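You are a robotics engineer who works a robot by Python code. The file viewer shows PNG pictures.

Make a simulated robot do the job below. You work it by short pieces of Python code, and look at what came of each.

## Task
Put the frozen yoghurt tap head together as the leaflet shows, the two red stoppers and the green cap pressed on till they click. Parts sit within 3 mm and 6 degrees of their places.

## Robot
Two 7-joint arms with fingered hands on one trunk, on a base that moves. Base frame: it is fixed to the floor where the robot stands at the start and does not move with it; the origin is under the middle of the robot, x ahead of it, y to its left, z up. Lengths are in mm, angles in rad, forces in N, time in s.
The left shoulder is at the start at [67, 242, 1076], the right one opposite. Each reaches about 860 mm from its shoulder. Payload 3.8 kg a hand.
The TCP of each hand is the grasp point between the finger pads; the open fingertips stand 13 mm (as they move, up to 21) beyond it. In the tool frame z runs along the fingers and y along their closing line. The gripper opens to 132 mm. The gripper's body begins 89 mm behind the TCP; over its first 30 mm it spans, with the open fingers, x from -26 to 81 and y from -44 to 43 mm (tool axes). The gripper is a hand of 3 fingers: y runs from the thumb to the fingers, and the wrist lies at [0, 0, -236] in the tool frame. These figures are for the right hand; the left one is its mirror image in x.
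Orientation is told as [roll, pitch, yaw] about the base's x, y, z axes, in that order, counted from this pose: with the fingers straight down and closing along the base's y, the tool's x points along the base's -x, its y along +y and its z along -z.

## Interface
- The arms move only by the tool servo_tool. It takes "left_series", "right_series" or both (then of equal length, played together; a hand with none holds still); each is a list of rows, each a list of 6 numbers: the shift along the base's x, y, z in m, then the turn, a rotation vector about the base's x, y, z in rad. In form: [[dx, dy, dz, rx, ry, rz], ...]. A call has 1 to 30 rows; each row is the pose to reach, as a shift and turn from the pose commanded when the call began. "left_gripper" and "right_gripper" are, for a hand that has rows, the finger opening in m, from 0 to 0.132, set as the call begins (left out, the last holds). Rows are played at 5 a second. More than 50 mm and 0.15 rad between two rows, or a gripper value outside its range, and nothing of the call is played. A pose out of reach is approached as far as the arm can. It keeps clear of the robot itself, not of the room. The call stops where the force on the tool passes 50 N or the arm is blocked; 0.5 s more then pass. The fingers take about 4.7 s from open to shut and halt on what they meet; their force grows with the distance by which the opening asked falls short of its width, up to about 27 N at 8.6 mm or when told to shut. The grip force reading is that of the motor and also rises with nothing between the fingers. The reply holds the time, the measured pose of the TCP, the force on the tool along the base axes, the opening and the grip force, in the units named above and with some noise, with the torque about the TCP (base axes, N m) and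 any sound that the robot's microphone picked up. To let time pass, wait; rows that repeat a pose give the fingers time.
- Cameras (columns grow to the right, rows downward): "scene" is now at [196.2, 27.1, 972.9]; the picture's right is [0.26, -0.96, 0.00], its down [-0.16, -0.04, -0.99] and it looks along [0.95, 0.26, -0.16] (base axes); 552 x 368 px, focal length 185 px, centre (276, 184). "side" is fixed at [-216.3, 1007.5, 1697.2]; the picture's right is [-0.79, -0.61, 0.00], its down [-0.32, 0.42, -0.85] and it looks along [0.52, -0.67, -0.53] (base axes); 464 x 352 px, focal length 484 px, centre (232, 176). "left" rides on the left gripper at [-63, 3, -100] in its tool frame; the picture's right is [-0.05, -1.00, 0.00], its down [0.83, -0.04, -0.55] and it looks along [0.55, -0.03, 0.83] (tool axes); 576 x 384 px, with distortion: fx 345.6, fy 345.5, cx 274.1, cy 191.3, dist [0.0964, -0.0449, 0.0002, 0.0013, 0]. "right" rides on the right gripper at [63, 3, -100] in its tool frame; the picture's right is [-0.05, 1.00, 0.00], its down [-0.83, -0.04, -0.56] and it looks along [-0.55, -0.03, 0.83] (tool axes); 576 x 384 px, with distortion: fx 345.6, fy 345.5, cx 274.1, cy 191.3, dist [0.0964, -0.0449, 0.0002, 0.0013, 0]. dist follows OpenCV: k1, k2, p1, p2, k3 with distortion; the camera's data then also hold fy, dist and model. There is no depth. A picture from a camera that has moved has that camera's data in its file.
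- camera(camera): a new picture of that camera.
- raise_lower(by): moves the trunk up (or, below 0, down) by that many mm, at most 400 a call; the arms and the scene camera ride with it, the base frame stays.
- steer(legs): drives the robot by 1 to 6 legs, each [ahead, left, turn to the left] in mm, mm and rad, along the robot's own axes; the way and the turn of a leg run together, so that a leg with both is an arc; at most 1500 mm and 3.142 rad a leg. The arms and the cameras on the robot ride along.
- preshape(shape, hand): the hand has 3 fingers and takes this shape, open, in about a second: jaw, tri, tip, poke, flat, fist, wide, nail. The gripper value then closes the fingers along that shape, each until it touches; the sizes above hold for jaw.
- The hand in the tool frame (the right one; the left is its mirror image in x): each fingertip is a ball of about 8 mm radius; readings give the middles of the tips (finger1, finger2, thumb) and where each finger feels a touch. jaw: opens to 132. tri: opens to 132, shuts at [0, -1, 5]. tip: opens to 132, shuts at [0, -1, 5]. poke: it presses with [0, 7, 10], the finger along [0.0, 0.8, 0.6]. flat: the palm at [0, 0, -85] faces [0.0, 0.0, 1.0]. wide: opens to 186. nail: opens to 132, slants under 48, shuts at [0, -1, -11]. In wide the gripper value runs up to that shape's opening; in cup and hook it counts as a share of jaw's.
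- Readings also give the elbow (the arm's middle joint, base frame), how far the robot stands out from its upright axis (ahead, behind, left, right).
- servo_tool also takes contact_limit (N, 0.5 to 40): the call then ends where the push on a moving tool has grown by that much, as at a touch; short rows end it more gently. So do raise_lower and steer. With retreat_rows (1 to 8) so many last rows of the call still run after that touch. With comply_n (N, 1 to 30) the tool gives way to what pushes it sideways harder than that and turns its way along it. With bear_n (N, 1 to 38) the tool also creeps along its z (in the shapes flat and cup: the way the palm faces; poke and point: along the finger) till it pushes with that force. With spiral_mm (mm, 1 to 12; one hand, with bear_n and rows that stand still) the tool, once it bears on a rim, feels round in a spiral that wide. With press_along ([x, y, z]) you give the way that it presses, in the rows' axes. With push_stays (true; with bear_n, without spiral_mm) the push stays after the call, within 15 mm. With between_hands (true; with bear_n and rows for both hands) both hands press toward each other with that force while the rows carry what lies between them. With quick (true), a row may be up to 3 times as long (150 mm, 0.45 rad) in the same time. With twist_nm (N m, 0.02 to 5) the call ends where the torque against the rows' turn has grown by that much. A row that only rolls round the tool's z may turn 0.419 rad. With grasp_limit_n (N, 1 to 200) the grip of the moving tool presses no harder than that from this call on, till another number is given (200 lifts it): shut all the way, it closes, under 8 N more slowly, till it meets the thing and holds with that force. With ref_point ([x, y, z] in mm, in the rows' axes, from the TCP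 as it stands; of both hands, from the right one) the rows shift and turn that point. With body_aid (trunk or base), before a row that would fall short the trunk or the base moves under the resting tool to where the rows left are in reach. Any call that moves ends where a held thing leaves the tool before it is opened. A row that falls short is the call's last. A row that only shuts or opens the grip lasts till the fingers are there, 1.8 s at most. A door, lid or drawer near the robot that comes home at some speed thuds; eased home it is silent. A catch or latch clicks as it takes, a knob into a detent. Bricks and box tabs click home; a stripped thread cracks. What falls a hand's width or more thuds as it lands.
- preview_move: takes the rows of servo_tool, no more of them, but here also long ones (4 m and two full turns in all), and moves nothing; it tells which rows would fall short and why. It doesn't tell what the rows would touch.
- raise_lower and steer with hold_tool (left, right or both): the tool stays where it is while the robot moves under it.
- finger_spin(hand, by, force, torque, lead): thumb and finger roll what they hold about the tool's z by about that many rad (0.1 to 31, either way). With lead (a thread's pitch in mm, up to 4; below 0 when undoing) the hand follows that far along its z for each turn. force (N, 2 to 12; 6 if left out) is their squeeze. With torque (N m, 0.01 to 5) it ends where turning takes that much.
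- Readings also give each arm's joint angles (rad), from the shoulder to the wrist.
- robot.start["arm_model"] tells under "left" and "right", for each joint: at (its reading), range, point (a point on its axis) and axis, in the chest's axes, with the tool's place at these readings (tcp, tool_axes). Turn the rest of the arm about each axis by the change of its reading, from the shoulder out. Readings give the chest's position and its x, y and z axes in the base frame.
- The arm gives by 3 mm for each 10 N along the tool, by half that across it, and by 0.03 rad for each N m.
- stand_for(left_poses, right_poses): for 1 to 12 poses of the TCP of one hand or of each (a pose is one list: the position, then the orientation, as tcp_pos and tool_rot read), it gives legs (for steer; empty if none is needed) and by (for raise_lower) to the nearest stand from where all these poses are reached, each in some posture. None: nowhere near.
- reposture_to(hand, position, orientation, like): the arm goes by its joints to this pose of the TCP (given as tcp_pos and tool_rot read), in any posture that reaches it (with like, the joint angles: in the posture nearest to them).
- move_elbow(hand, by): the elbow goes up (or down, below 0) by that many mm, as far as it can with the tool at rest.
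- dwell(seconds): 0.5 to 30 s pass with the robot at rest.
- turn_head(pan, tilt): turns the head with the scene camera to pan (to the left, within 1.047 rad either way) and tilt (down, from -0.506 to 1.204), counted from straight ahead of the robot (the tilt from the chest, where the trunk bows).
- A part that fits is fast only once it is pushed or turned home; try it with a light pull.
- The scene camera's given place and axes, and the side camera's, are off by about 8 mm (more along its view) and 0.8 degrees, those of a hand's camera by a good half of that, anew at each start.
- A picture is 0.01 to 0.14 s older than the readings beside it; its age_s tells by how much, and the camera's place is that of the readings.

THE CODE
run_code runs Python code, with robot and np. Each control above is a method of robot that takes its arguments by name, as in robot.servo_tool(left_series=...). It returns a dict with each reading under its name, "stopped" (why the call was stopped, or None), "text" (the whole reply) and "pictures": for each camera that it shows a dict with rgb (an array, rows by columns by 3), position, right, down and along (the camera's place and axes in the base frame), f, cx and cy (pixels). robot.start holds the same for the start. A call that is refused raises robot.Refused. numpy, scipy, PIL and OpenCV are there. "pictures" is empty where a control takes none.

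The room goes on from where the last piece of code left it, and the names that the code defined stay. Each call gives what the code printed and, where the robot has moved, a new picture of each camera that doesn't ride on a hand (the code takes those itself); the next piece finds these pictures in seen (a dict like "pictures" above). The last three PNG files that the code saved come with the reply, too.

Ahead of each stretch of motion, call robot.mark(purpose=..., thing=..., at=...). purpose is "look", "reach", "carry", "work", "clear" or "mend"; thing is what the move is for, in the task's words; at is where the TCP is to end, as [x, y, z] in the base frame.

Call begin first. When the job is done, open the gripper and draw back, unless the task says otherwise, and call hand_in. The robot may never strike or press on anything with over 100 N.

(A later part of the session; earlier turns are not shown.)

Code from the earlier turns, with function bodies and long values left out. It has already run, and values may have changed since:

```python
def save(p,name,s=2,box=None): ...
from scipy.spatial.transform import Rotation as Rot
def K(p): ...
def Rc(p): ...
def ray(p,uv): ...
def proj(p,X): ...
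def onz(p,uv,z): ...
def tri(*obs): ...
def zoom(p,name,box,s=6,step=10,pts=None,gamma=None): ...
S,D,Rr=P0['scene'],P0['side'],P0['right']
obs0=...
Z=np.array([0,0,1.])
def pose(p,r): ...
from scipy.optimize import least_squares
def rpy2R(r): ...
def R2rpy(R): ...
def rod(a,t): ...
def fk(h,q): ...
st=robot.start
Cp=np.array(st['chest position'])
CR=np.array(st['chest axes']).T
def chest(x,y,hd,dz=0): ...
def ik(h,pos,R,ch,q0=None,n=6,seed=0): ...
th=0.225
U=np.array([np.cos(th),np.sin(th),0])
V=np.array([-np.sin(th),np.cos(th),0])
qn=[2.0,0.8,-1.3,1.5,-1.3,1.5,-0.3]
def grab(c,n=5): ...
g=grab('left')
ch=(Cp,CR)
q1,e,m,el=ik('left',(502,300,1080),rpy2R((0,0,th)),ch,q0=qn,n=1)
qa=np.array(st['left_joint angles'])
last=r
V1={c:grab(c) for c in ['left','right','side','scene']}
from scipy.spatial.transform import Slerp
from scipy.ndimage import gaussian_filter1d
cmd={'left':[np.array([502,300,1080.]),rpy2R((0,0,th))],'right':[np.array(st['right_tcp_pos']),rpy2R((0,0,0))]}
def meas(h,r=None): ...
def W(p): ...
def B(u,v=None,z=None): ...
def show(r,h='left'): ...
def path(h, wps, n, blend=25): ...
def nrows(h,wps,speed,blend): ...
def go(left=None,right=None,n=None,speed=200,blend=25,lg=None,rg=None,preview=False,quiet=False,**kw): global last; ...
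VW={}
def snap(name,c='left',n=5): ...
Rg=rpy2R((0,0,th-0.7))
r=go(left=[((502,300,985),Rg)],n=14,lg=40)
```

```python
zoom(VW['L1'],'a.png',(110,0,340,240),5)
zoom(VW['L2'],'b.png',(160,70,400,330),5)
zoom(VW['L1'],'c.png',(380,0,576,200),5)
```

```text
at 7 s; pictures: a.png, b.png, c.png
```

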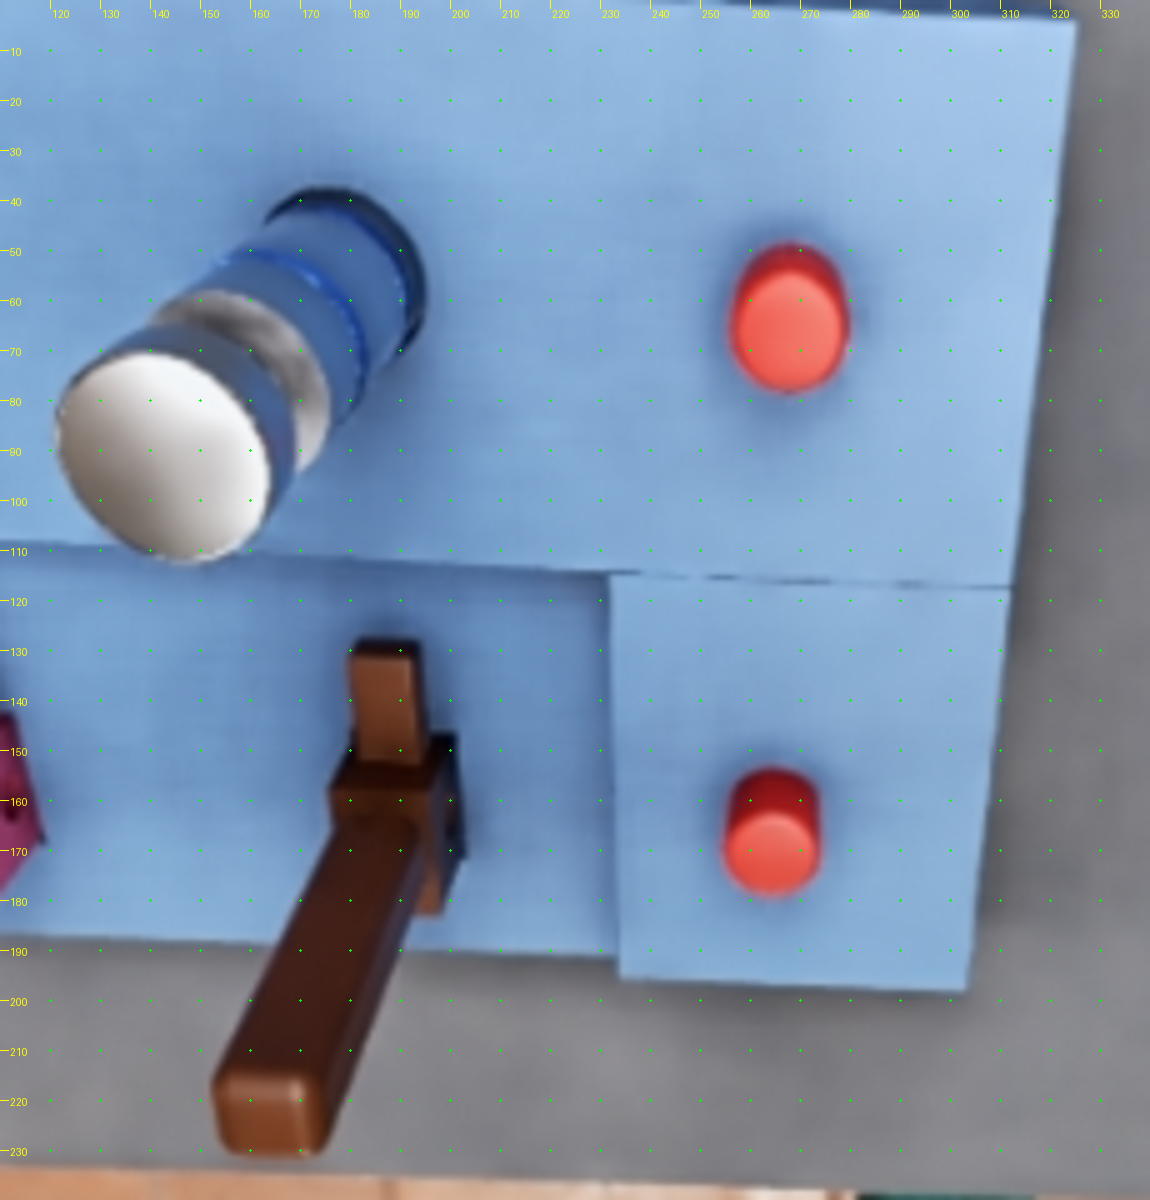

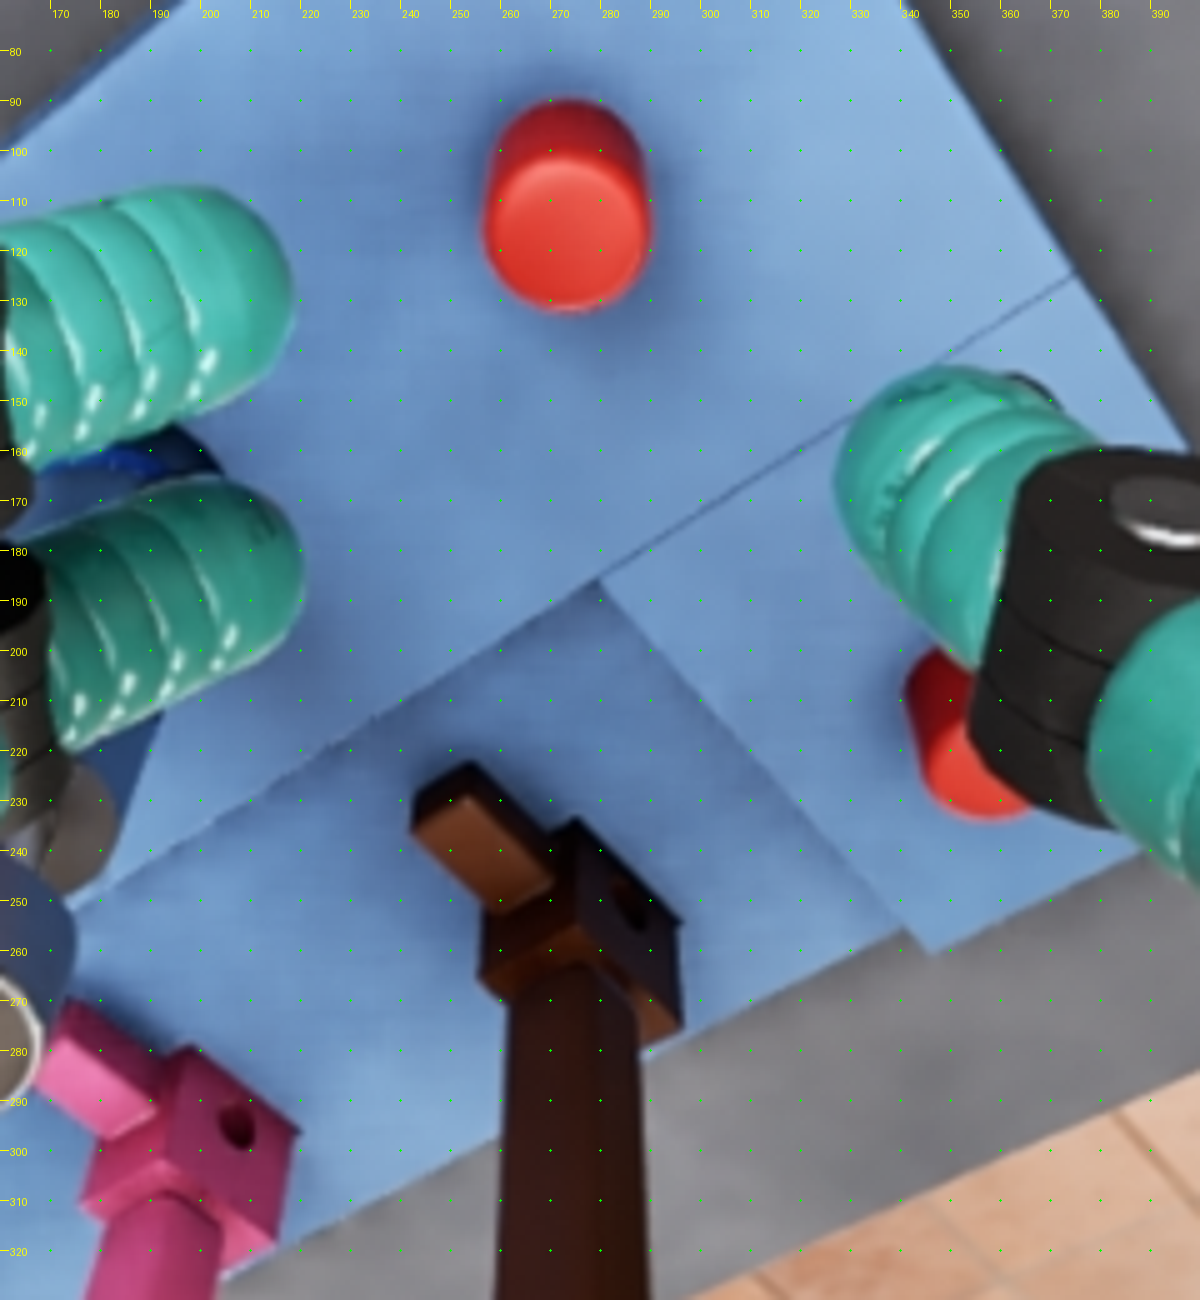

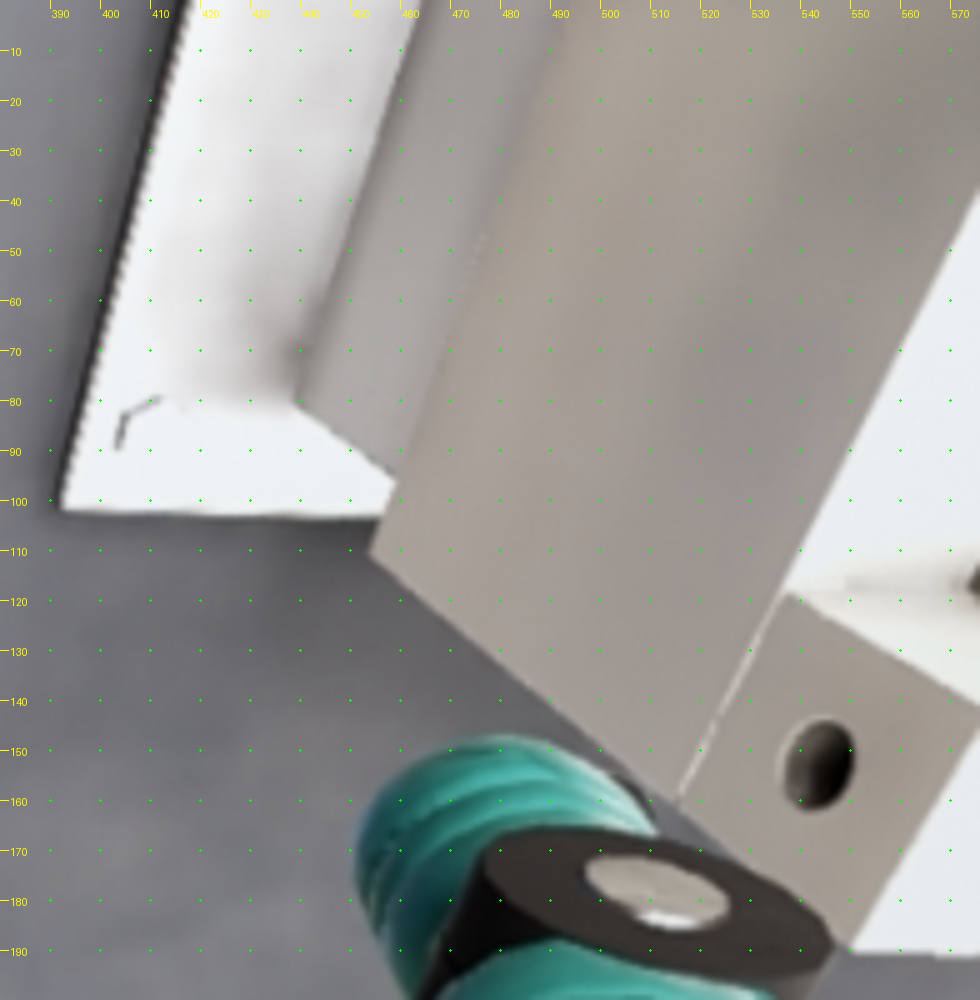

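```python
par=dict(th=0.225,hu=520.,hv=-50.,hw=86.,zt=1035.,zb=1007.,z0=927.,zp=881.,kd=28.,bd=104.,pu=0.,pw=120.,pd=130.,bu=52.,sp=48.,su=88.,ru=14.,rz=1020.,
         tth=0.225,tu=423.,tv=140.,tz=896.,td=175.,ts=90.,tw=70.,sz=912.,pz=984.,lw=71.,lz1=991.,lz0=969.)
for c in ['left','right','scene','side']:
    for i in range(6): par[c+str(i)]=0.
def Hd(P,u,v,z):
    a=P['th'];return B(P['hu'],P['hv'],z)+u*np.array([np.cos(a),np.sin(a),0])+v*np.array([-np.sin(a),np.cos(a),0])
def Tr(P,u,v,z):
    a=P['tth'];return B(P['tu'],P['tv'],z)+u*np.array([np.cos(a),np.sin(a),0])+v*np.array([-np.sin(a),np.cos(a),0])
PT={'plateFL':lambda P:Hd(P,P['pu'],P['pw'],P['zp']),'plateFR':lambda P:Hd(P,P['pu'],-P['pw'],P['zp']),'plateBL':lambda P:Hd(P,P['pd'],P['pw'],P['zp']),
'topFL':lambda P:Hd(P,0,P['hw'],P['zt']),'topFR':lambda P:Hd(P,0,-P['hw'],P['zt']),'botFL':lambda P:Hd(P,0,P['hw'],P['z0']),'botFR':lambda P:Hd(P,0,-P['hw'],P['z0']),
'midFL':lambda P:Hd(P,0,P['hw'],P['zb']),'midFR':lambda P:Hd(P,0,-P['hw'],P['zb']),'kBL0':lambda P:Hd(P,P['kd'],P['hw'],P['zb']),'rodL':lambda P:Hd(P,P['ru'],P['hw'],P['rz']),
'BR':lambda P:Hd(P,P['bd'],-P['hw'],P['zb']),
'b1':lambda P:Hd(P,P['bu'],P['sp'],P['zb']),'b2':lambda P:Hd(P,P['bu'],0,P['zb']),'b3':lambda P:Hd(P,P['bu'],-P['sp'],P['zb']),
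'h1':lambda P:Hd(P,P['su'],P['sp']/2,P['zb']),'h2':lambda P:Hd(P,P['su'],-P['sp']/2,P['zb']),
'chocTL':lambda P:Hd(P,0,P['lw'],P['lz1']),'chocBL':lambda P:Hd(P,0,P['lw'],P['lz0']),'berryTR':lambda P:Hd(P,0,-P['lw'],P['lz1']),'berryBR':lambda P:Hd(P,0,-P['lw'],P['lz0']),
'trayFR':lambda P:Tr(P,0,0,P['tz']),'trayBR':lambda P:Tr(P,P['td'],0,P['tz']),'seamR':lambda P:Tr(P,P['ts'],0,P['tz']),'seamI':lambda P:Tr(P,P['ts'],P['tw'],P['tz']),'stepF':lambda P:Tr(P,0,P['tw'],P['tz'])}
def free(name,X,zkey=None):
    w=W(X);par[name+'_u'],par[name+'_v']=w[:2]
    if zkey is None: zkey=name+'_z';par[zkey]=w[2]
    PT[name]=lambda P,name=name,zkey=zkey:B(P[name+'_u'],P[name+'_v'],P[zkey])
free('stop1',(411,279,912),'sz');free('stop2',(502,300,912),'sz')
free('pblue',(484,367,984),'pz');free('pred1',(470,447,984),'pz');free('pred2',(450,525,984),'pz');free('brown',(394,348,989));free('pink',(376,426,989))
for k in ['bn1','bn2','bb1','bb2','bb3']: free(k,(410,350,905))
OBS=[]
for k,o in obs0.items():
    for p,uv in o: OBS.append(('S0' if p is S else 'D0' if p is D else 'R0',k,uv,0.6))
def add(v,s=0.4,**k):
    for n,uv in k.items(): OBS.append((v,n,uv,s))
add('R0',b1=(365.7,226.3),b2=(331.2,233.5),b3=(298,240.3),h1=(352.4,248.1),h2=(319.6,254.6),BR=(283.5,269))
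add('R0',0.8,stepF=(494.5,50),seamR=(439,123.5),midFL=(388.7,190.3),midFR=(263,217.7),bn1=(529.7,90.5),bn2=(520.7,92.7),bb1=(541.3,58.3),bb3=(515.7,58.5))
add('S0',0.8,stepF=(112.3,213.2),midFL=(253,134.3),midFR=(356.5,133.7))
add('D0',0.8,stepF=(220.3,256.8),seamI=(190,247.6),plateBL=(171,210))
add('L1',trayBR=(325.4,4.2),seamR=(312.3,117.3),seamI=(232,114.3),stepF=(233.8,195.7),trayFR=(303.6,198),stop2=(267.9,66.3),stop1=(264.3,170.8),pblue=(142.7,91.3),
    plateFL=(392.2,101.9),botFL=(453.6,110.7),midFL=(515.4,160.3),topFL=(549.6,190.2),kBL0=(537,118),bn1=(179.4,131.2),bn2=(191.8,131.2),bb2=(198.4,183),bb3=(203.3,171))
add('L1',1.0,rodL=(543.2,153.2),brown=(164,223))
add('L2',seamR=(375.6,125),seamI=(279.6,185.8),stepF=(346.4,261),stop2=(273.6,116.7),bn1=(242,236.3),bn2=(253.3,228.4),bb2=(296.5,275),bb3=(296.4,254.2))
add('L2',0.8,plateBL=(482,17.5))
TIPS=[('L2',0,(196,129)),('L2',1,(200,185.5)),('L2',2,(350,166))]
def cor(v,P=None):
    P=P or par;p=VW[v] if isinstance(v,str) else v;c=p['cam'];q=dict(p);R=Rc(p)
    q['position']=p['position']+R@np.array([P[c+str(i)] for i in range(3)])
    R2=R@Rot.from_rotvec([P[c+str(i)]/1000 for i in range(3,6)]).as_matrix();q['right'],q['down'],q['along']=R2.T
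    return q
def solve(verbose=True):
    keys=list(par);x0=np.array([par[k] for k in keys])
    def f(x):
        P=dict(zip(keys,x));cs={};out=[]
        for v,n,uv,s in OBS:
            if v not in cs: cs[v]=cor(v,P)
            out+=list((proj(cs[v],PT[n](P))[0]-uv)/s)
        for v,i,uv in TIPS:
            p=VW[v];out+=list((proj(cor(v,P),p['tcp'][0]+p['tcp'][1]@p['tips'][i])[0]-uv)/2.5)
        for c in ['left','right','scene','side']:
            k=1 if c in('left','right') else 1.8
            out+=[P[c+str(i)]/(3*k) for i in range(3)]+[P[c+str(i)]/(6*k) for i in range(3,6)]
        return np.r_[out,(x-x0)*1e-3]
    r=least_squares(f,x0,loss='soft_l1',f_scale=1.5,x_scale='jac',max_nfev=30)
    sd=np.sqrt(np.diag(np.linalg.pinv(r.jac.T@r.jac)))
    par.update(dict(zip(keys,map(float,r.x))))
    if verbose: print(', '.join(f"{k}={par[k]:.{4 if 'th' in k else 1}f}±{s:.{4 if 'th' in k else 1}f}" for k,s in zip(keys,sd)))
    for i,(v,n,uv,s) in enumerate(OBS):
        e=r.fun[2*i:2*i+2]
        if np.abs(e).max()>2: print('  res',v,n,e*s)
    print('tips',r.fun[2*len(OBS):2*len(OBS)+2*len(TIPS)]*2.5,'rms',np.sqrt(np.mean(r.fun[:2*len(OBS)]**2)))
solve()
```

```text
th=0.2150±0.0060, hu=526.2±1.1, hv=-48.1±1.0, hw=87.7±0.6, zt=1034.0±2.1, zb=1003.9±2.1, z0=924.9±2.4, zp=880.3±2.5, kd=26.0±0.3, bd=107.5±1.4, pu=-10.0±0.5, pw=119.2±0.7, pd=-9.5±0.6, bu=55.2±0.8, sp=50.0±0.5, su=92.3±1.0, ru=12.9±0.5, rz=1018.9±2.2, tth=0.2273±0.0049, tu=421.7±0.9, tv=142.4±0.8, tz=897.3±2.3, td=170.3±0.8, ts=85.3±0.5, tw=69.9±0.5, sz=914.3±2.3, pz=985.6±2.2, lw=72.5±0.5, lz1=990.4±2.2, lz0=968.4±2.3, left0=0.4±0.7, left1=1.1±1.4, left2=-3.6±1.6, left3=-0.8±2.7, left4=3.0±3.8, left5=7.1±4.3, right0=0.5±1.9, right1=0.9±2.2, right2=-5.4±2.7, right3=-2.8±3.9, right4=-0.1±3.5, right5=7.9±4.3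, scene0=-3.0±2.1, scene1=-0.5±2.7, scene2=0.7±1.9, scene3=-3.7±5.5, scene4=-4.4±5.1, scene5=4.9±2.3, side0=0.4±4.7, side1=-0.3±4.5, side2=-1.1±5.0, side3=-0.5±3.6, side4=2.7±3.8, side5=3.6±6.4, stop1_u=462.0±0.8, stop1_v=182.7±0.7, stop2_u=552.5±0.5, stop2_v=182.6±0.6, pblue_u=553.3±0.7, pblue_v=253.0±0.7, pred1_u=554.1±1.5, pred1_v=331.8±1.6, pred2_u=553.2±1.7, pred2_v=412.3±1.8, brown_u=459.8±1.2, brown_v=252.7±1.0, brown_z=989.7±2.2, pink_u=459.2±1.4, pink_v=331.7±1.7, pink_z=990.4±2.3, bn1_u=491.1±0.8, bn1_v=257.7±1.0, bn1_z=901.7±2.4, bn2_u=491.3±0.8, bn2_v=247.3±1.0, bn2_z=900.8±2.4, bb1_u=443.3±346.8, bb1_v=259.1±494.1, bb1_z=915.8±797.3, bb2_u=446.4±1.4, bb2_v=242.7±1.1, bb2_z=913.7±2.5, bb3_u=447.2±1.4, bb3_v=241.3±1.1, bb3_z=894.1±2.7
  res R0 bb3 [-0.06  3.05]
  res D0 plateBL [40.34 11.23]
  res L1 midFL [-0.84  0.7 ]
  res L2 stepF [ 0.39 -0.92]
tips [-1.45 10.56 -1.28 13.45  1.   11.  ] rms 3.952043653612329
at 7 s; pictures: none, as the robot has not moved
```

```python
OBS=[(v,('plateFL' if (v,n)==('L2','plateBL') else n),uv,s) for v,n,uv,s in OBS if (v,n) not in (('R0','bb3'),('R0','bb1'))]
for k in ['bb1_u','bb1_v','bb1_z']: par.pop(k)
par['pd']=120.
from scipy.ndimage import map_coordinates
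def edge(p,pt,nrm,r=4,chan=None,sign=0):
    a=p.setdefault('f32',np.asarray(p['rgb']).astype(np.float32))
    t=np.arange(-r-1,r+1.01,0.125);xy=np.array(pt)[None]+t[:,None]*np.array(nrm)[None]
    pr=np.stack([map_coordinates(a[...,k],[xy[:,1]-.5,xy[:,0]-.5],order=1,mode='nearest') for k in range(3)],1)
    g=gaussian_filter1d(pr,5,axis=0,order=1,mode='nearest')*8
    m=np.linalg.norm(g,axis=1) if chan is None else (np.abs(g@np.array(chan)) if sign==0 else sign*(g@np.array(chan)))
    i=8+np.argmax(m[8:-8]);return xy[i],m[i],t[i]
def ballfit(p,c,rad,a0,a1,r=6):
    pts=[]
    for a in np.radians(np.linspace(a0,a1,20)):
        n=np.array([np.cos(a),np.sin(a)]);q,m,t=edge(p,np.array(c)+rad*n,n,r,chan=(-.3,1,-.7),sign=-1);pts.append(q)
    d=np.array([Rc(p).T@ray(p,q)[1] for q in pts]);w=np.linalg.lstsq(d,np.ones(len(d)),rcond=None)[0]
    ca=1/np.linalg.norm(w);ax=w*ca
    return proj(p,p['position']+Rc(p)@ax*100)[0],np.sqrt(1-ca*ca),pts
allp={'L1':[],'L2':[]};TIPS=[]
for v,i,c,rad,a0,a1 in [('L2',0,(196,129),23,-95,55),('L2',1,(200,185.5),21,-85,55),('L2',2,(350,166),23,145,280),('L1',0,(56,123),26,-110,15),('L1',1,(75,181),23,-90,20),('L1',2,(478,173),26,160,285)]:
    p=VW[v];uv,sa,pts=ballfit(p,c,rad,a0,a1);allp[v]+=pts+[uv]
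    X=p['tcp'][0]+p['tcp'][1]@p['tips'][i]
    print(v,i,uv,'pred',proj(p,X)[0],'radius',sa*np.linalg.norm(X-p['position']));TIPS.append((v,i,uv))
TIPS=TIPS*3
solve()
```

```text
L2 0 [196.67 129.32] pred [194.88 140.95] radius 7.127169097376031
L2 1 [202.   185.32] pred [198.82 201.79] radius 6.932820350265173
L2 2 [350.39 166.55] pred [355.67 180.46] radius 8.114761605848733
L1 0 [ 56.18 121.43] pred [ 41.91 132.87] radius 7.384657072389687
L1 1 [ 75.64 178.82] pred [ 65.68 190.95] radius 7.286104110262412
L1 2 [481.17 172.93] pred [495.18 186.18] radius 8.891613103102976
th=0.2274±0.0049, hu=527.7±0.9, hv=-46.4±0.9, hw=87.9±0.6, zt=1039.5±0.9, zb=1010.0±1.0, z0=930.3±1.4, zp=885.4±1.6, kd=25.7±0.3, bd=107.7±1.4, pu=-9.5±0.4, pw=119.0±0.7, pd=120.2±2.8, bu=55.0±0.8, sp=50.1±0.5, su=92.2±1.0, ru=12.7±0.5, rz=1024.9±1.1, tth=0.2312±0.0035, tu=421.9±0.9, tv=143.1±0.6, tz=901.9±1.3, td=169.9±0.8, ts=85.0±0.5, tw=69.9±0.4, sz=919.1±1.3, pz=990.3±1.1, lw=72.6±0.5, lz1=995.9±1.2, lz0=973.9±1.3, left0=0.5±0.5, left1=5.9±0.3, left2=-7.0±0.5, left3=5.7±1.7, left4=0.2±2.9, left5=1.2±2.6, right0=3.0±1.9, right1=2.6±2.3, right2=-10.4±2.3, right3=-8.3±4.4, right4=-0.9±3.5, right5=-1.3±3.3, scene0=-3.0±1.8, scene1=-5.5±2.1, scene2=1.2±1.9, scene3=-2.4±5.3, scene4=-9.2±4.7, scene5=2.1±2.2, side0=-0.2±4.6, side1=-0.9±4.3, side2=-0.6±4.9, side3=1.8±3.4, side4=2.3±3.7, side5=-0.0±6.0, stop1_u=461.8±0.8, stop1_v=183.5±0.6, stop2_u=552.1±0.4, stop2_v=183.8±0.4, pblue_u=551.9±0.5, pblue_v=254.2±0.6, pred1_u=553.0±1.5, pred1_v=333.2±1.5, pred2_u=551.8±1.6, pred2_v=413.6±1.7, brown_u=458.8±1.0, brown_v=253.3±0.8, brown_z=994.5±1.2, pink_u=458.5±1.4, pink_v=332.9±1.6, pink_z=995.1±1.3, bn1_u=490.0±0.7, bn1_v=259.1±0.9, bn1_z=905.5±1.4, bn2_u=490.3±0.7, bn2_v=248.6±0.8, bn2_z=904.6±1.4, bb2_u=444.3±1.3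, bb2_v=244.2±1.0, bb2_z=916.3±1.7, bb3_u=445.2±1.3, bb3_v=242.8±1.0, bb3_z=896.4±2.0
  res L1 midFL [-0.42  0.85]
tips [ 1.18 -0.08 -0.65  2.98 -0.62  0.71 -1.69 -0.31 -0.03 -1.28 -0.12 -0.83  1.18 -0.08 -0.65  2.98 -0.62  0.71 -1.69 -0.31 -0.03 -1.28 -0.12 -0.83  1.18 -0.08
 -0.65  2.98 -0.62  0.71 -1.69 -0.31 -0.03 -1.28 -0.12 -0.83] rms 0.44401754059339305
at 7 s; pictures: none, as the robot has not moved
```

```python
def tipsW(p): return p['tcp'][0]+p['tips']@p['tcp'][1].T
snap('S2','scene')
zoom(VW['S0'],'a.png',(120,60,240,120),8,pts=proj(cor('S0'),tipsW(VW['L1'])))
zoom(VW['S2'],'b.png',(130,110,220,200),8,pts=proj(cor('S2'),np.r_[tipsW(VW['L2']),[PT['stop2'](par),PT['pblue'](par)]]))
zoom(VW['D2'],'c.png',(140,185,200,240),10,pts=proj(cor('D2'),np.r_[tipsW(VW['L2']),[PT['stop2'](par),PT['pblue'](par)]]))
print(proj(VW['R0'],tipsW(VW['R0'])),proj(cor('R0'),tipsW(VW['R0'])))
for i,c,rad,a0,a1 in [(0,(476,128),26,160,280),(1,(458,183),23,160,260),(2,(68,173),26,-105,20)]:
    print(ballfit(VW['R0'],c,rad,a0,a1)[:2])
```

```text
[[509.09 131.41]
 [485.08 193.55]
 [ 60.15 184.2 ]] [[480.43 126.35]
 [460.88 183.89]
 [ 69.62 174.61]]
(array([474.93, 125.08]), np.float64(0.0532487832710883))
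(array([457.82, 181.8 ]), np.float64(0.04965616116554085))
(array([ 67.31, 172.32]), np.float64(0.057104294420705116))
at 7 s; pictures: a.png, b.png, c.png
```

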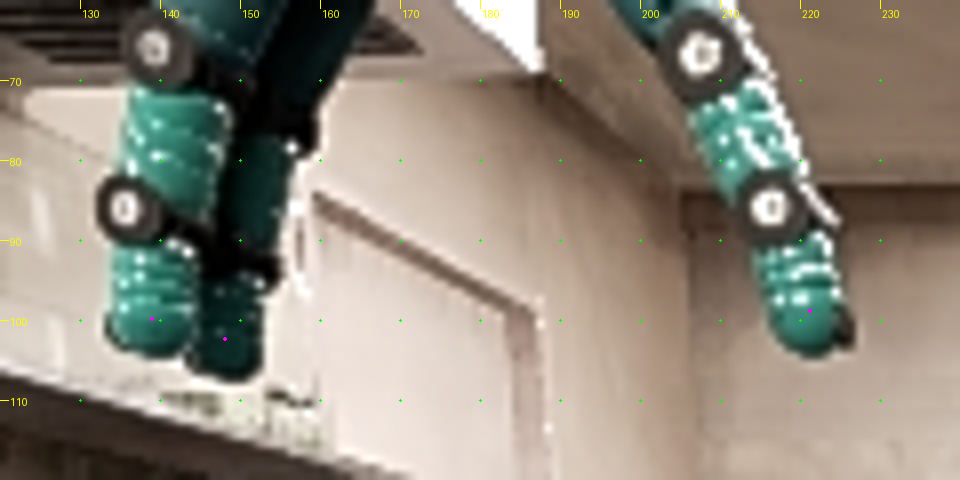

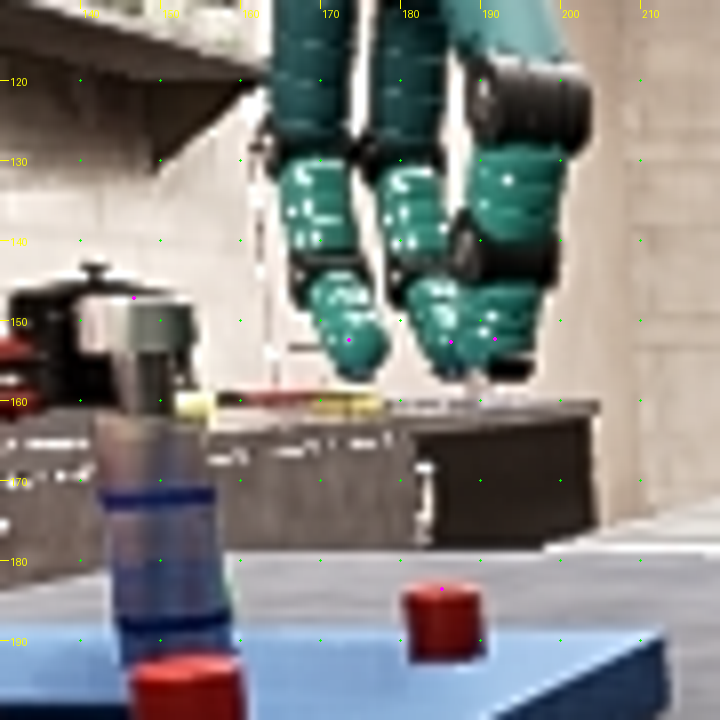

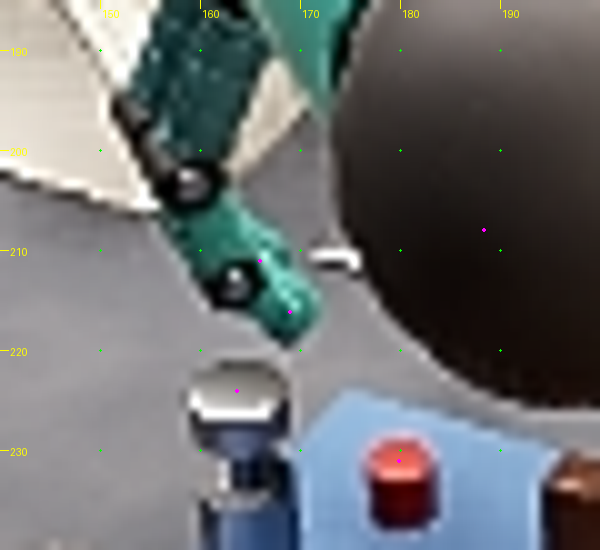

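```python
TIPS+=[('R0',0,(474.93,125.08)),('R0',1,(457.82,181.8)),('R0',2,(67.31,172.32))]*3
solve(False)
Rg=rpy2R((0,0,th-0.95))
s2=PT['stop2'](par);print(W(s2))
tg=s2+Z*(-1.5)-Rg[:,1]*2.8
robot.mark(purpose='reach',thing='red stopper',at=tg.tolist())
r=go(left=[(tg+Z*30,Rg),(tg,Rg)],speed=80,lg=28,contact_limit=None) if False else go(left=[(tg+Z*30,Rg),(tg,Rg)],speed=80,lg=28)
p=snap('L3');zoom(p,'a.png',(130,60,430,280),4,step=20,pts=proj(cor(p),np.r_[tipsW(p),[s2]]))
```

```text
res L1 midFL [-0.4   0.85]
tips [ 1.17 -0.12 -0.64  2.93 -0.66  0.62 -1.65 -0.3   0.02 -1.29 -0.18 -0.96  1.17 -0.12 -0.64  2.93 -0.66  0.62 -1.65 -0.3   0.02 -1.29 -0.18 -0.96  1.17 -0.12
 -0.64  2.93 -0.66  0.62 -1.65 -0.3   0.02 -1.29 -0.18 -0.96  0.99 -0.47 -0.82  0.36  0.12  0.33  0.99 -0.47 -0.82  0.36  0.12  0.33  0.99 -0.47 -0.82  0.36
  0.12  0.33] rms 0.4356500024346877
[552.11 183.75 919.35]
t 9.2 stopped: None
  left uvz [548.97 180.78 916.6 ] rot [-0.002, 0.002, -0.727] F(uvz) [-0.2  -0.88  1.  ] M [-0.01  0.01 -0.01] w 28.9 gf 0.1
   tips [[-11.8, 22.7, 4.2], [12.1, 21.6, 5.2], [0.3, -23.4, 4.1]] q [2.175, 1.491, -1.681, 1.852, -1.299, 1.415, -1.524]
  >> left joints allow a turn about the tool's z of : [1.396, -4.538]
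at 9 s; pictures: scene, side, a.png
```

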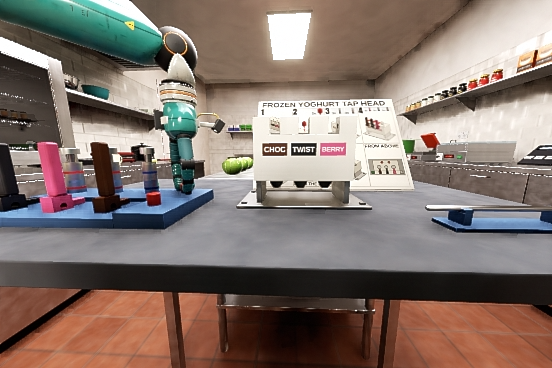

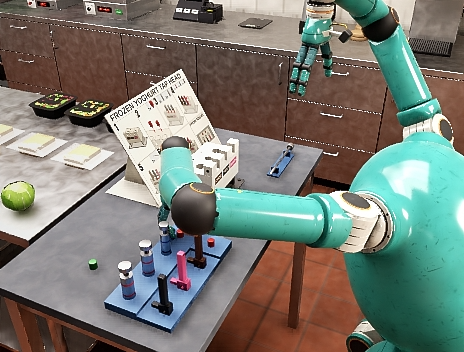

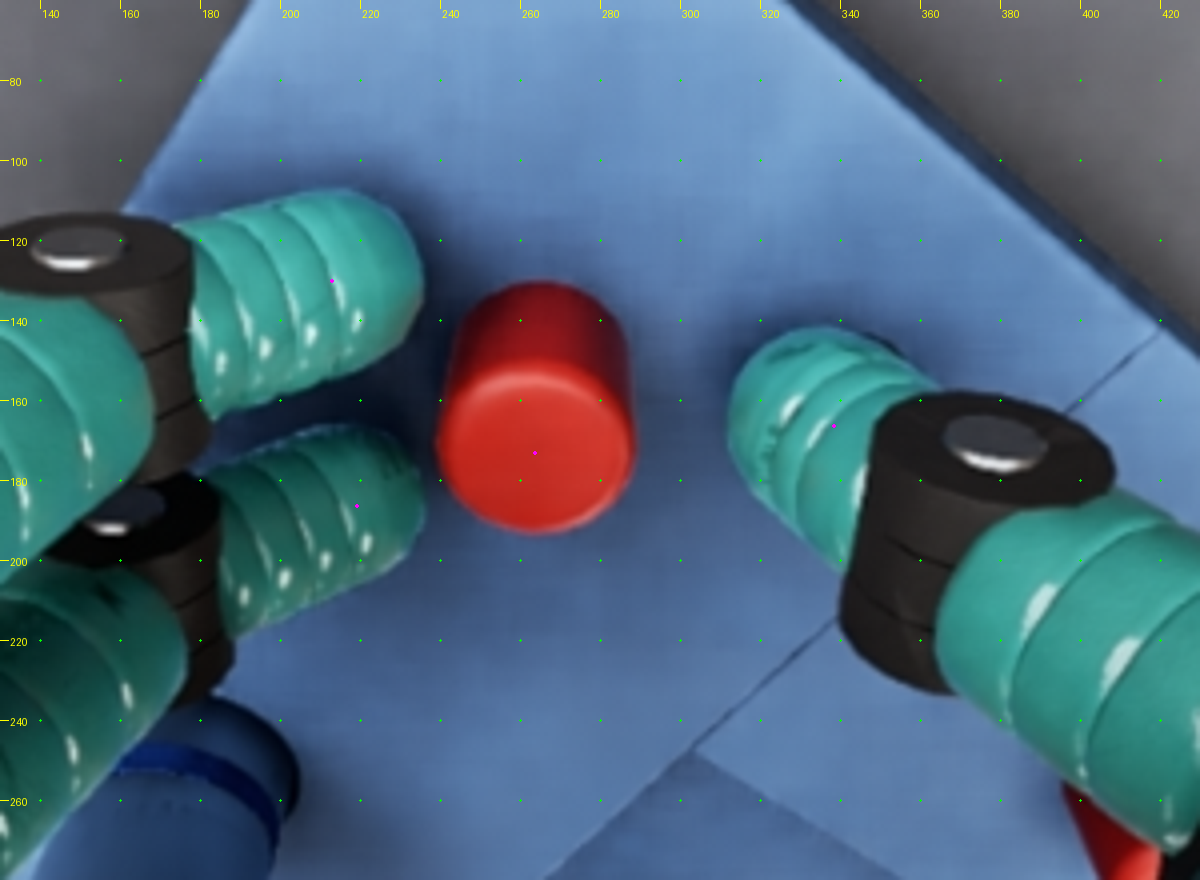

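```python
def grip(h,w,n=2,**kw):
    global last
    r=robot.servo_tool(**{h+'_series':[[0]*6]*n,h+'_gripper':w/1000},**kw);last=r;show(r,h);return r
add('L3',stop2=(264,173.2),seamI=(302.7,247.6),seamR=(420,143.3))
r=grip('left',0,1,grasp_limit_n=15)
p=snap('L4');zoom(p,'a.png',(130,60,430,280),3,step=20,pts=proj(cor(p),np.r_[tipsW(p),[s2]]))
```

```text
t 10.9 stopped: None
  left uvz [548.99 180.88 916.8 ] rot [-0.002, 0.002, -0.727] F(uvz) [-0.43 -0.52 -0.6 ] M [-0.01 -0.01 -0.02] w 8.1 gf 11.0
   tips [[-12.3, 12.3, 4.9], [12.3, 13.4, 5.2], [0.2, -10.5, 3.9]] q [2.175, 1.492, -1.679, 1.852, -1.299, 1.417, -1.524]
  >> left_mean force : [-0.2, -0.04, -0.1]
  >> left_touch : [[-7.5, 8.9, 4.9], [7.3, 9.7, 4.8], [1.4, -4.8, 4.1]]
  >> right_mean force : [0.02, 0.15, 0.24]
  >> left joints allow a turn about the tool's z of : [1.396, -4.538]
at 11 s; pictures: scene, side, a.png
```

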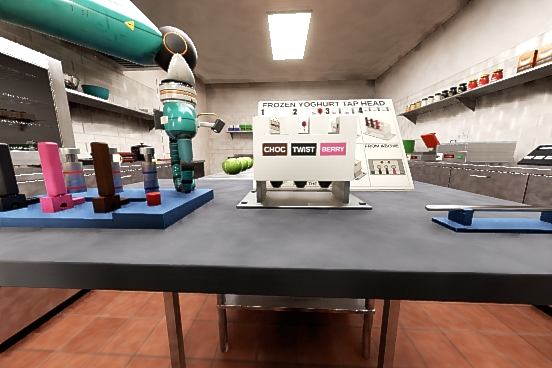

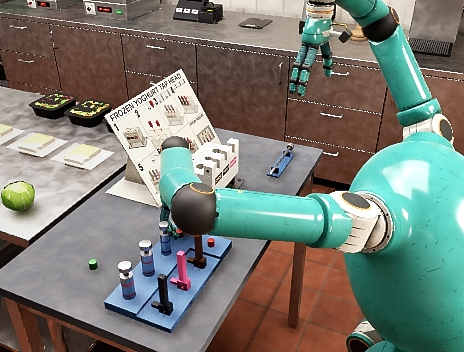

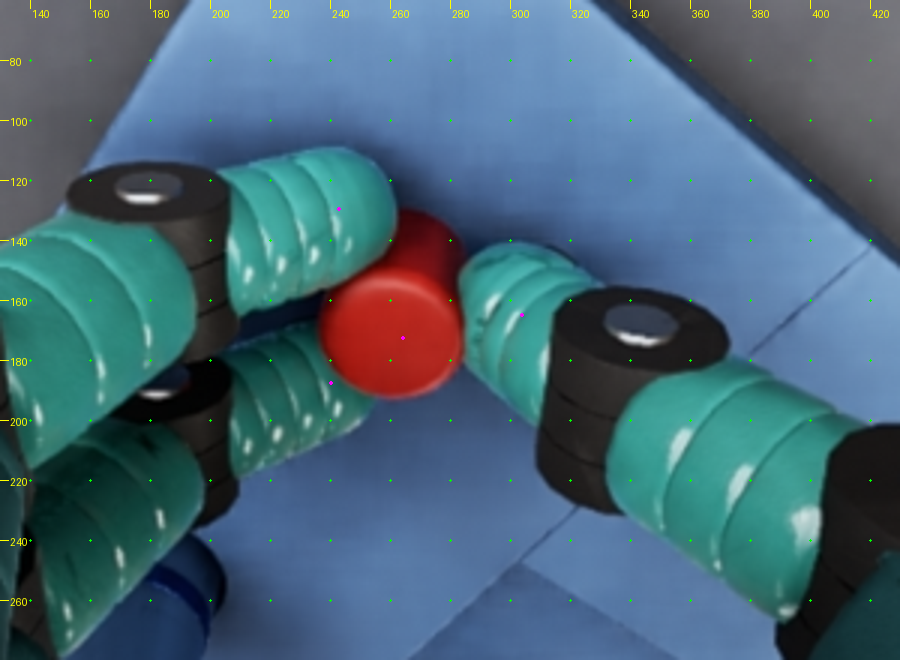

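```python
Rd=rpy2R((0,0,th))
h1=PT['h1'](par);tg=h1-Rd[:,1]*4.5;p0=cmd['left'][0].copy()
robot.mark(purpose='carry',thing='red stopper',at=(tg+Z*15).tolist())
r=go(left=[(p0+Z*50,Rg),(B(570,150,1085),rpy2R((0,0,th-0.5))),(tg+Z*80,Rd)],speed=180,blend=30)
p=snap('L5');zoom(p,'a.png',(0,0,576,384),2.3,step=20,gamma=2,pts=proj(cor(p),[PT[k](par) for k in ['h1','h2','b1','b2','b3','topFL','topFR']]))
zoom(snap('S5','scene'),'b.png',(240,60,340,140),7)
```

```text
t 14.3 stopped: None
  left uvz [ 619.5   -26.07 1090.2 ] rot [0.001, 0.001, 0.221] F(uvz) [-0.17  0.14 -0.5 ] M [-0.02 -0.01  0.02] w 8.7 gf 14.9
   tips [[-11.5, 11.6, 4.0], [12.3, 13.4, 5.2], [0.1, -11.7, 2.0]] q [2.456, 0.749, -1.625, 0.895, -1.103, 1.78, -0.677]
  >> left_touch : [[-6.1, 8.8, 4.3], [8.2, 10.4, 5.1], [1.2, -4.4, 4.1]]
  >> left joints allow a turn about the tool's z of : [2.269, -3.84]
at 14 s; pictures: scene, side, a.png, b.png
```

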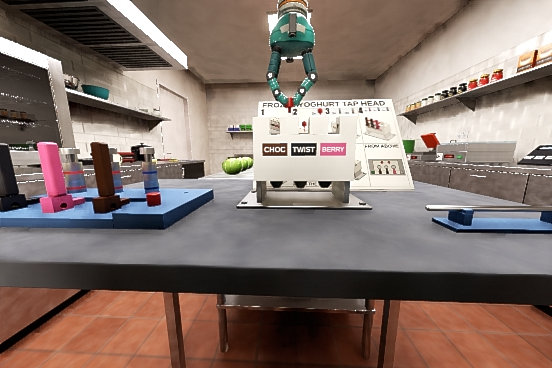

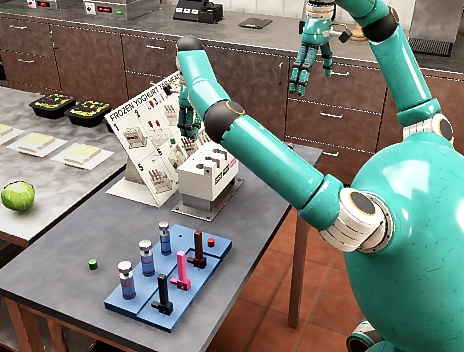

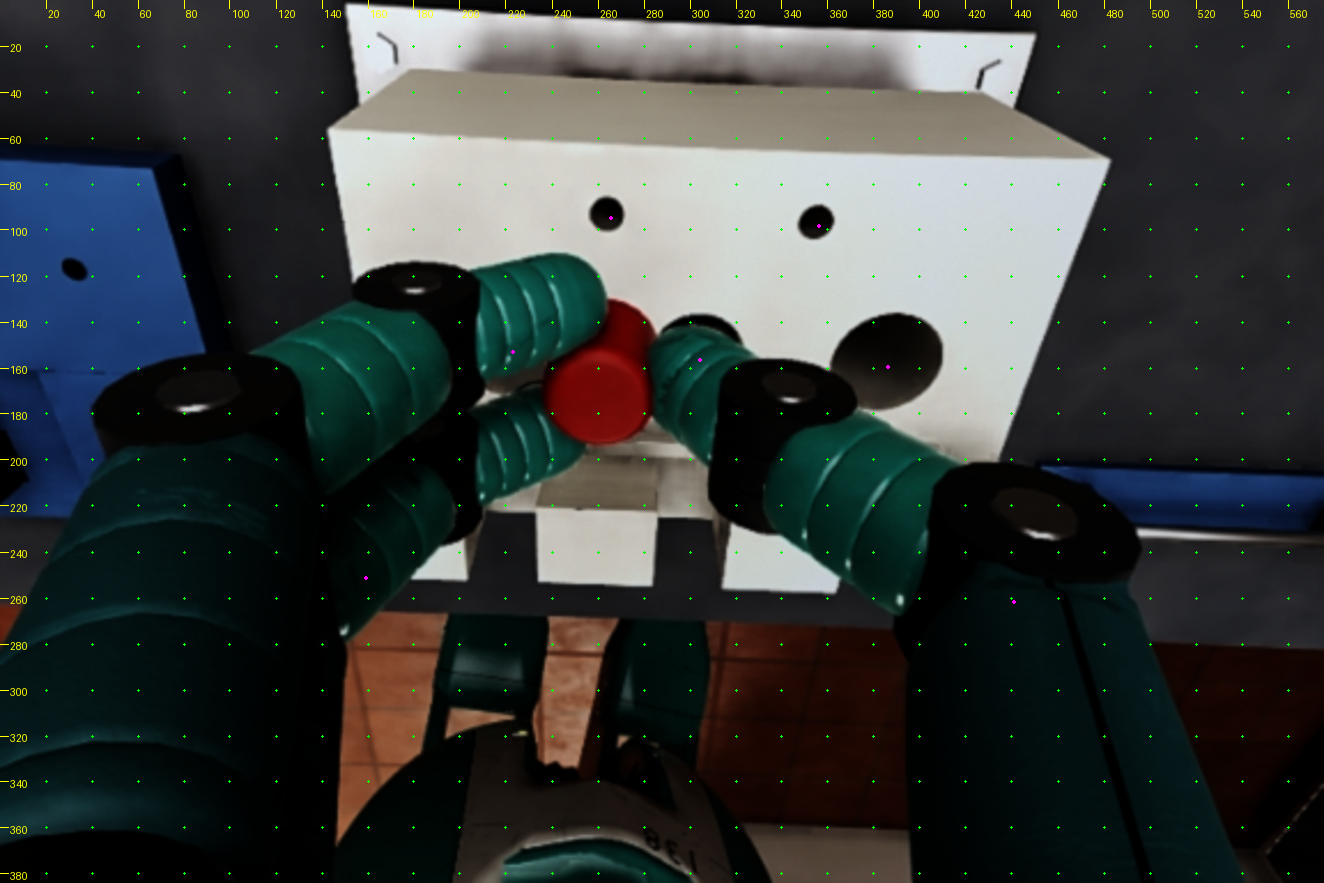

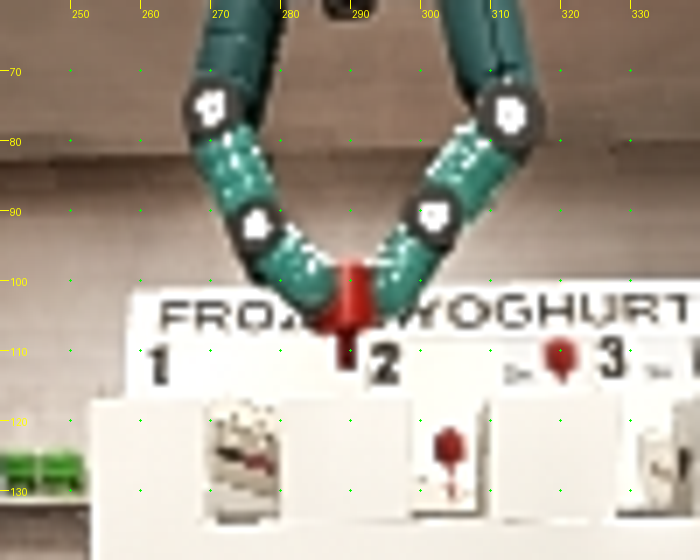

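```python
def onplane(p,uv,X,n):
    o,v=ray(p,uv);return o+v*((X-o)@n)/(v@n)
def circ(v,X,rad,arcs=((0,360),),n=Z,r=4,e1=None,fixr=False,**kw):
    p=cor(v);X=np.array(X,float);e1=U if e1 is None else e1;e1=e1-(e1@n)*n;e1/=np.linalg.norm(e1);e2=np.cross(n,e1)
    for it in range(3):
        pts=[]
        for a0,a1 in arcs:
            for a in np.radians(np.arange(a0,a1,6.)):
                d=np.cos(a)*e1+np.sin(a)*e2;t=np.cross(n,d);q=proj(p,[X+rad*d,X+rad*d+.05*t,X+(rad+.05)*d]);tt=q[1]-q[0];nn=np.array([tt[1],-tt[0]])/np.linalg.norm(tt)
                if nn@(q[2]-q[0])<0: nn=-nn
                pts.append(edge(p,q[0],nn,r if it==0 else 2,**kw)[0])
        Q=np.array([onplane(p,q,X,n)-X for q in pts]);Q=np.c_[Q@e1,Q@e2]
        s=least_squares(lambda x:np.r_[np.linalg.norm(Q-x[:2],axis=1)-(rad if fixr else x[2])],[0,0,rad],loss='cauchy',f_scale=.15)
        X=X+s.x[0]*e1+s.x[1]*e2;rad=s.x[2]
    print('  circ',W(X),'r %.2f med %.2f'%(rad,np.median(np.abs(s.fun))))
    return proj(p,X)[0]
def fitline(p,a,b,t0=.1,t1=1,r=3,**kw):
    a=np.array(a,float);b=np.array(b,float);d=(b-a)/np.linalg.norm(b-a);n=np.array([-d[1],d[0]])
    pts=[edge(p,a+(b-a)*t,n,r,**kw)[0] for t in np.linspace(t0,t1,15)]
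    D_=np.array([ray(p,q)[1] for q in pts]);w=np.ones(len(D_))
    for i in range(4):
        l=np.linalg.svd(D_*w[:,None])[2][-1];w=1/np.sqrt(1+(D_@l*p['f']/.2)**2)
    return l
def corner(v,c,a,b,**kw):
    p=VW[v];t=lambda x:3/np.linalg.norm(np.array(x)-c)
    d=np.cross(fitline(p,c,a,t(a),**kw),fitline(p,c,b,t(b),**kw));d*=np.sign(d@p['along'])
    uv=proj(p,p['position']+100*d/np.linalg.norm(d))[0];print('  corner',c,'->',uv);return uv
PT.update(BL=lambda P:Hd(P,P['bd'],P['hw'],P['zb']),plateBR=lambda P:Hd(P,P['pd'],-P['pw'],P['zp']),hole2=lambda P:B(P['stop2_u'],P['stop2_v'],P['tz']),hole1=lambda P:B(P['stop1_u'],P['stop1_v'],P['tz']))
par['sw']=9.5
for i,s in enumerate((1,0,-1)):
    for sd,sg in (('L',1),('R',-1)):
        PT[f'k{i+1}{sd}F']=lambda P,s=s,sg=sg:Hd(P,0,s*P['sp']+sg*P['sw'],P['zt'])
        PT[f'k{i+1}{sd}B']=lambda P,s=s,sg=sg:Hd(P,P['kd'],s*P['sp']+sg*P['sw'],P['zt'])
v='L5'
add(v,0.2,h1=circ(v,PT['h1'](par),4),h2=circ(v,PT['h2'](par),4),b3=circ(v,PT['b3'](par),14.5,((-170,80),)),
 BL=corner(v,(142.5,55.5),(240,60),(152,115)),BR=corner(v,(483,69),(400,66.5),(440,190)),plateBL=corner(v,(150,1.5),(250,6.5),(155.5,40)),plateBR=corner(v,(450.5,14.5),(350,11),(442.5,42)),
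 k1RF=corner(v,(234,253),(280,254.5),(233.7,228)),k2LF=corner(v,(283.7,255),(240,253.3),(285.3,230)),k2RF=corner(v,(313.7,256),(358,258),(316.5,232)),trayBR=corner(v,(66,73.5),(10,70),(87,148)))
add(v,0.5,hole2=circ(v,PT['hole2'](par),4))
import io,contextlib
solve()
zoom(VW[v],'a.png',(225,115,305,205),10)
```

```text
circ [ 620.69  -20.04 1010.32] r 3.92 med 0.06
  circ [ 620.85  -70.28 1010.32] r 3.93 med 0.06
  circ [ 583.79  -95.57 1010.32] r 14.32 med 0.01
  corner (142.5, 55.5) -> [142.    55.73]
  corner (483, 69) -> [483.91  69.18]
  corner (150, 1.5) -> [149.7    1.11]
  corner (450.5, 14.5) -> [451.37  14.38]
  corner (234, 253) -> [233.93 253.36]
  corner (283.7, 255) -> [284.06 255.27]
  corner (313.7, 256) -> [313.54 256.38]
  corner (66, 73.5) -> [66.37 73.37]
  circ [552.77 184.62 902.16] r 4.11 med 0.01
th=0.2315±0.0010, hu=528.7±0.3, hv=-45.7±0.2, hw=88.0±0.1, zt=1040.6±0.4, zb=1010.9±0.4, z0=931.4±0.6, zp=886.3±0.6, kd=25.7±0.3, bd=108.2±0.2, pu=-9.4±0.4, pw=118.7±0.2, pd=119.5±0.2, bu=55.2±0.2, sp=50.0±0.1, su=92.2±0.2, ru=12.8±0.5, rz=1025.7±0.8, tth=0.2336±0.0019, tu=422.3±0.4, tv=143.2±0.3, tz=902.4±0.5, td=170.0±0.4, ts=84.8±0.3, tw=69.4±0.2, sz=919.4±0.6, pz=990.6±0.8, lw=72.6±0.4, lz1=996.8±0.8, lz0=974.8±0.8, left0=0.5±0.2, left1=6.1±0.3, left2=-6.8±0.4, left3=6.2±1.3, left4=0.6±0.8, left5=-1.4±0.8, right0=4.5±0.4, right1=3.2±0.4, right2=-10.8±0.5, right3=-9.9±1.2, right4=-2.1±1.0, right5=-5.2±1.4, scene0=-3.5±1.6, scene1=-5.7±1.7, scene2=2.3±0.7, scene3=0.1±5.1, scene4=-9.7±4.1, scene5=0.3±1.9, side0=0.7±4.5, side1=-0.9±4.3, side2=-0.0±4.8, side3=2.1±3.4, side4=1.3±3.5, side5=-0.7±5.8, stop1_u=461.9±0.5, stop1_v=183.5±0.4, stop2_u=552.0±0.2, stop2_v=183.8±0.3, pblue_u=551.6±0.3, pblue_v=254.1±0.4, pred1_u=553.0±1.4, pred1_v=333.2±1.4, pred2_u=551.7±1.4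, pred2_v=413.5±1.6, brown_u=458.7±0.8, brown_v=253.0±0.6, brown_z=994.7±0.9, pink_u=458.5±1.2, pink_v=332.7±1.5, pink_z=995.1±1.0, bn1_u=489.8±0.5, bn1_v=259.0±0.5, bn1_z=905.6±1.0, bn2_u=490.1±0.5, bn2_v=248.5±0.5, bn2_z=904.8±1.1, bb2_u=444.0±1.2, bb2_v=244.1±0.7, bb2_z=916.1±1.5, bb3_u=444.8±1.2, bb3_v=242.7±0.7, bb3_z=896.1±1.6, sw=9.3±0.1
  res L1 midFL [-0.55  1.11]
tips [ 0.99 -0.73 -0.98  2.49 -0.68  0.55 -2.18 -1.38 -0.58 -2.13 -0.03 -0.65  0.99 -0.73 -0.98  2.49 -0.68  0.55 -2.18 -1.38 -0.58 -2.13 -0.03 -0.65  0.99 -0.73
 -0.98  2.49 -0.68  0.55 -2.18 -1.38 -0.58 -2.13 -0.03 -0.65  1.15 -0.01 -1.    0.74 -0.61 -0.59  1.15 -0.01 -1.    0.74 -0.61 -0.59  1.15 -0.01 -1.    0.74
 -0.61 -0.59] rms 0.5391299313516765
at 14 s; pictures: a.png
```

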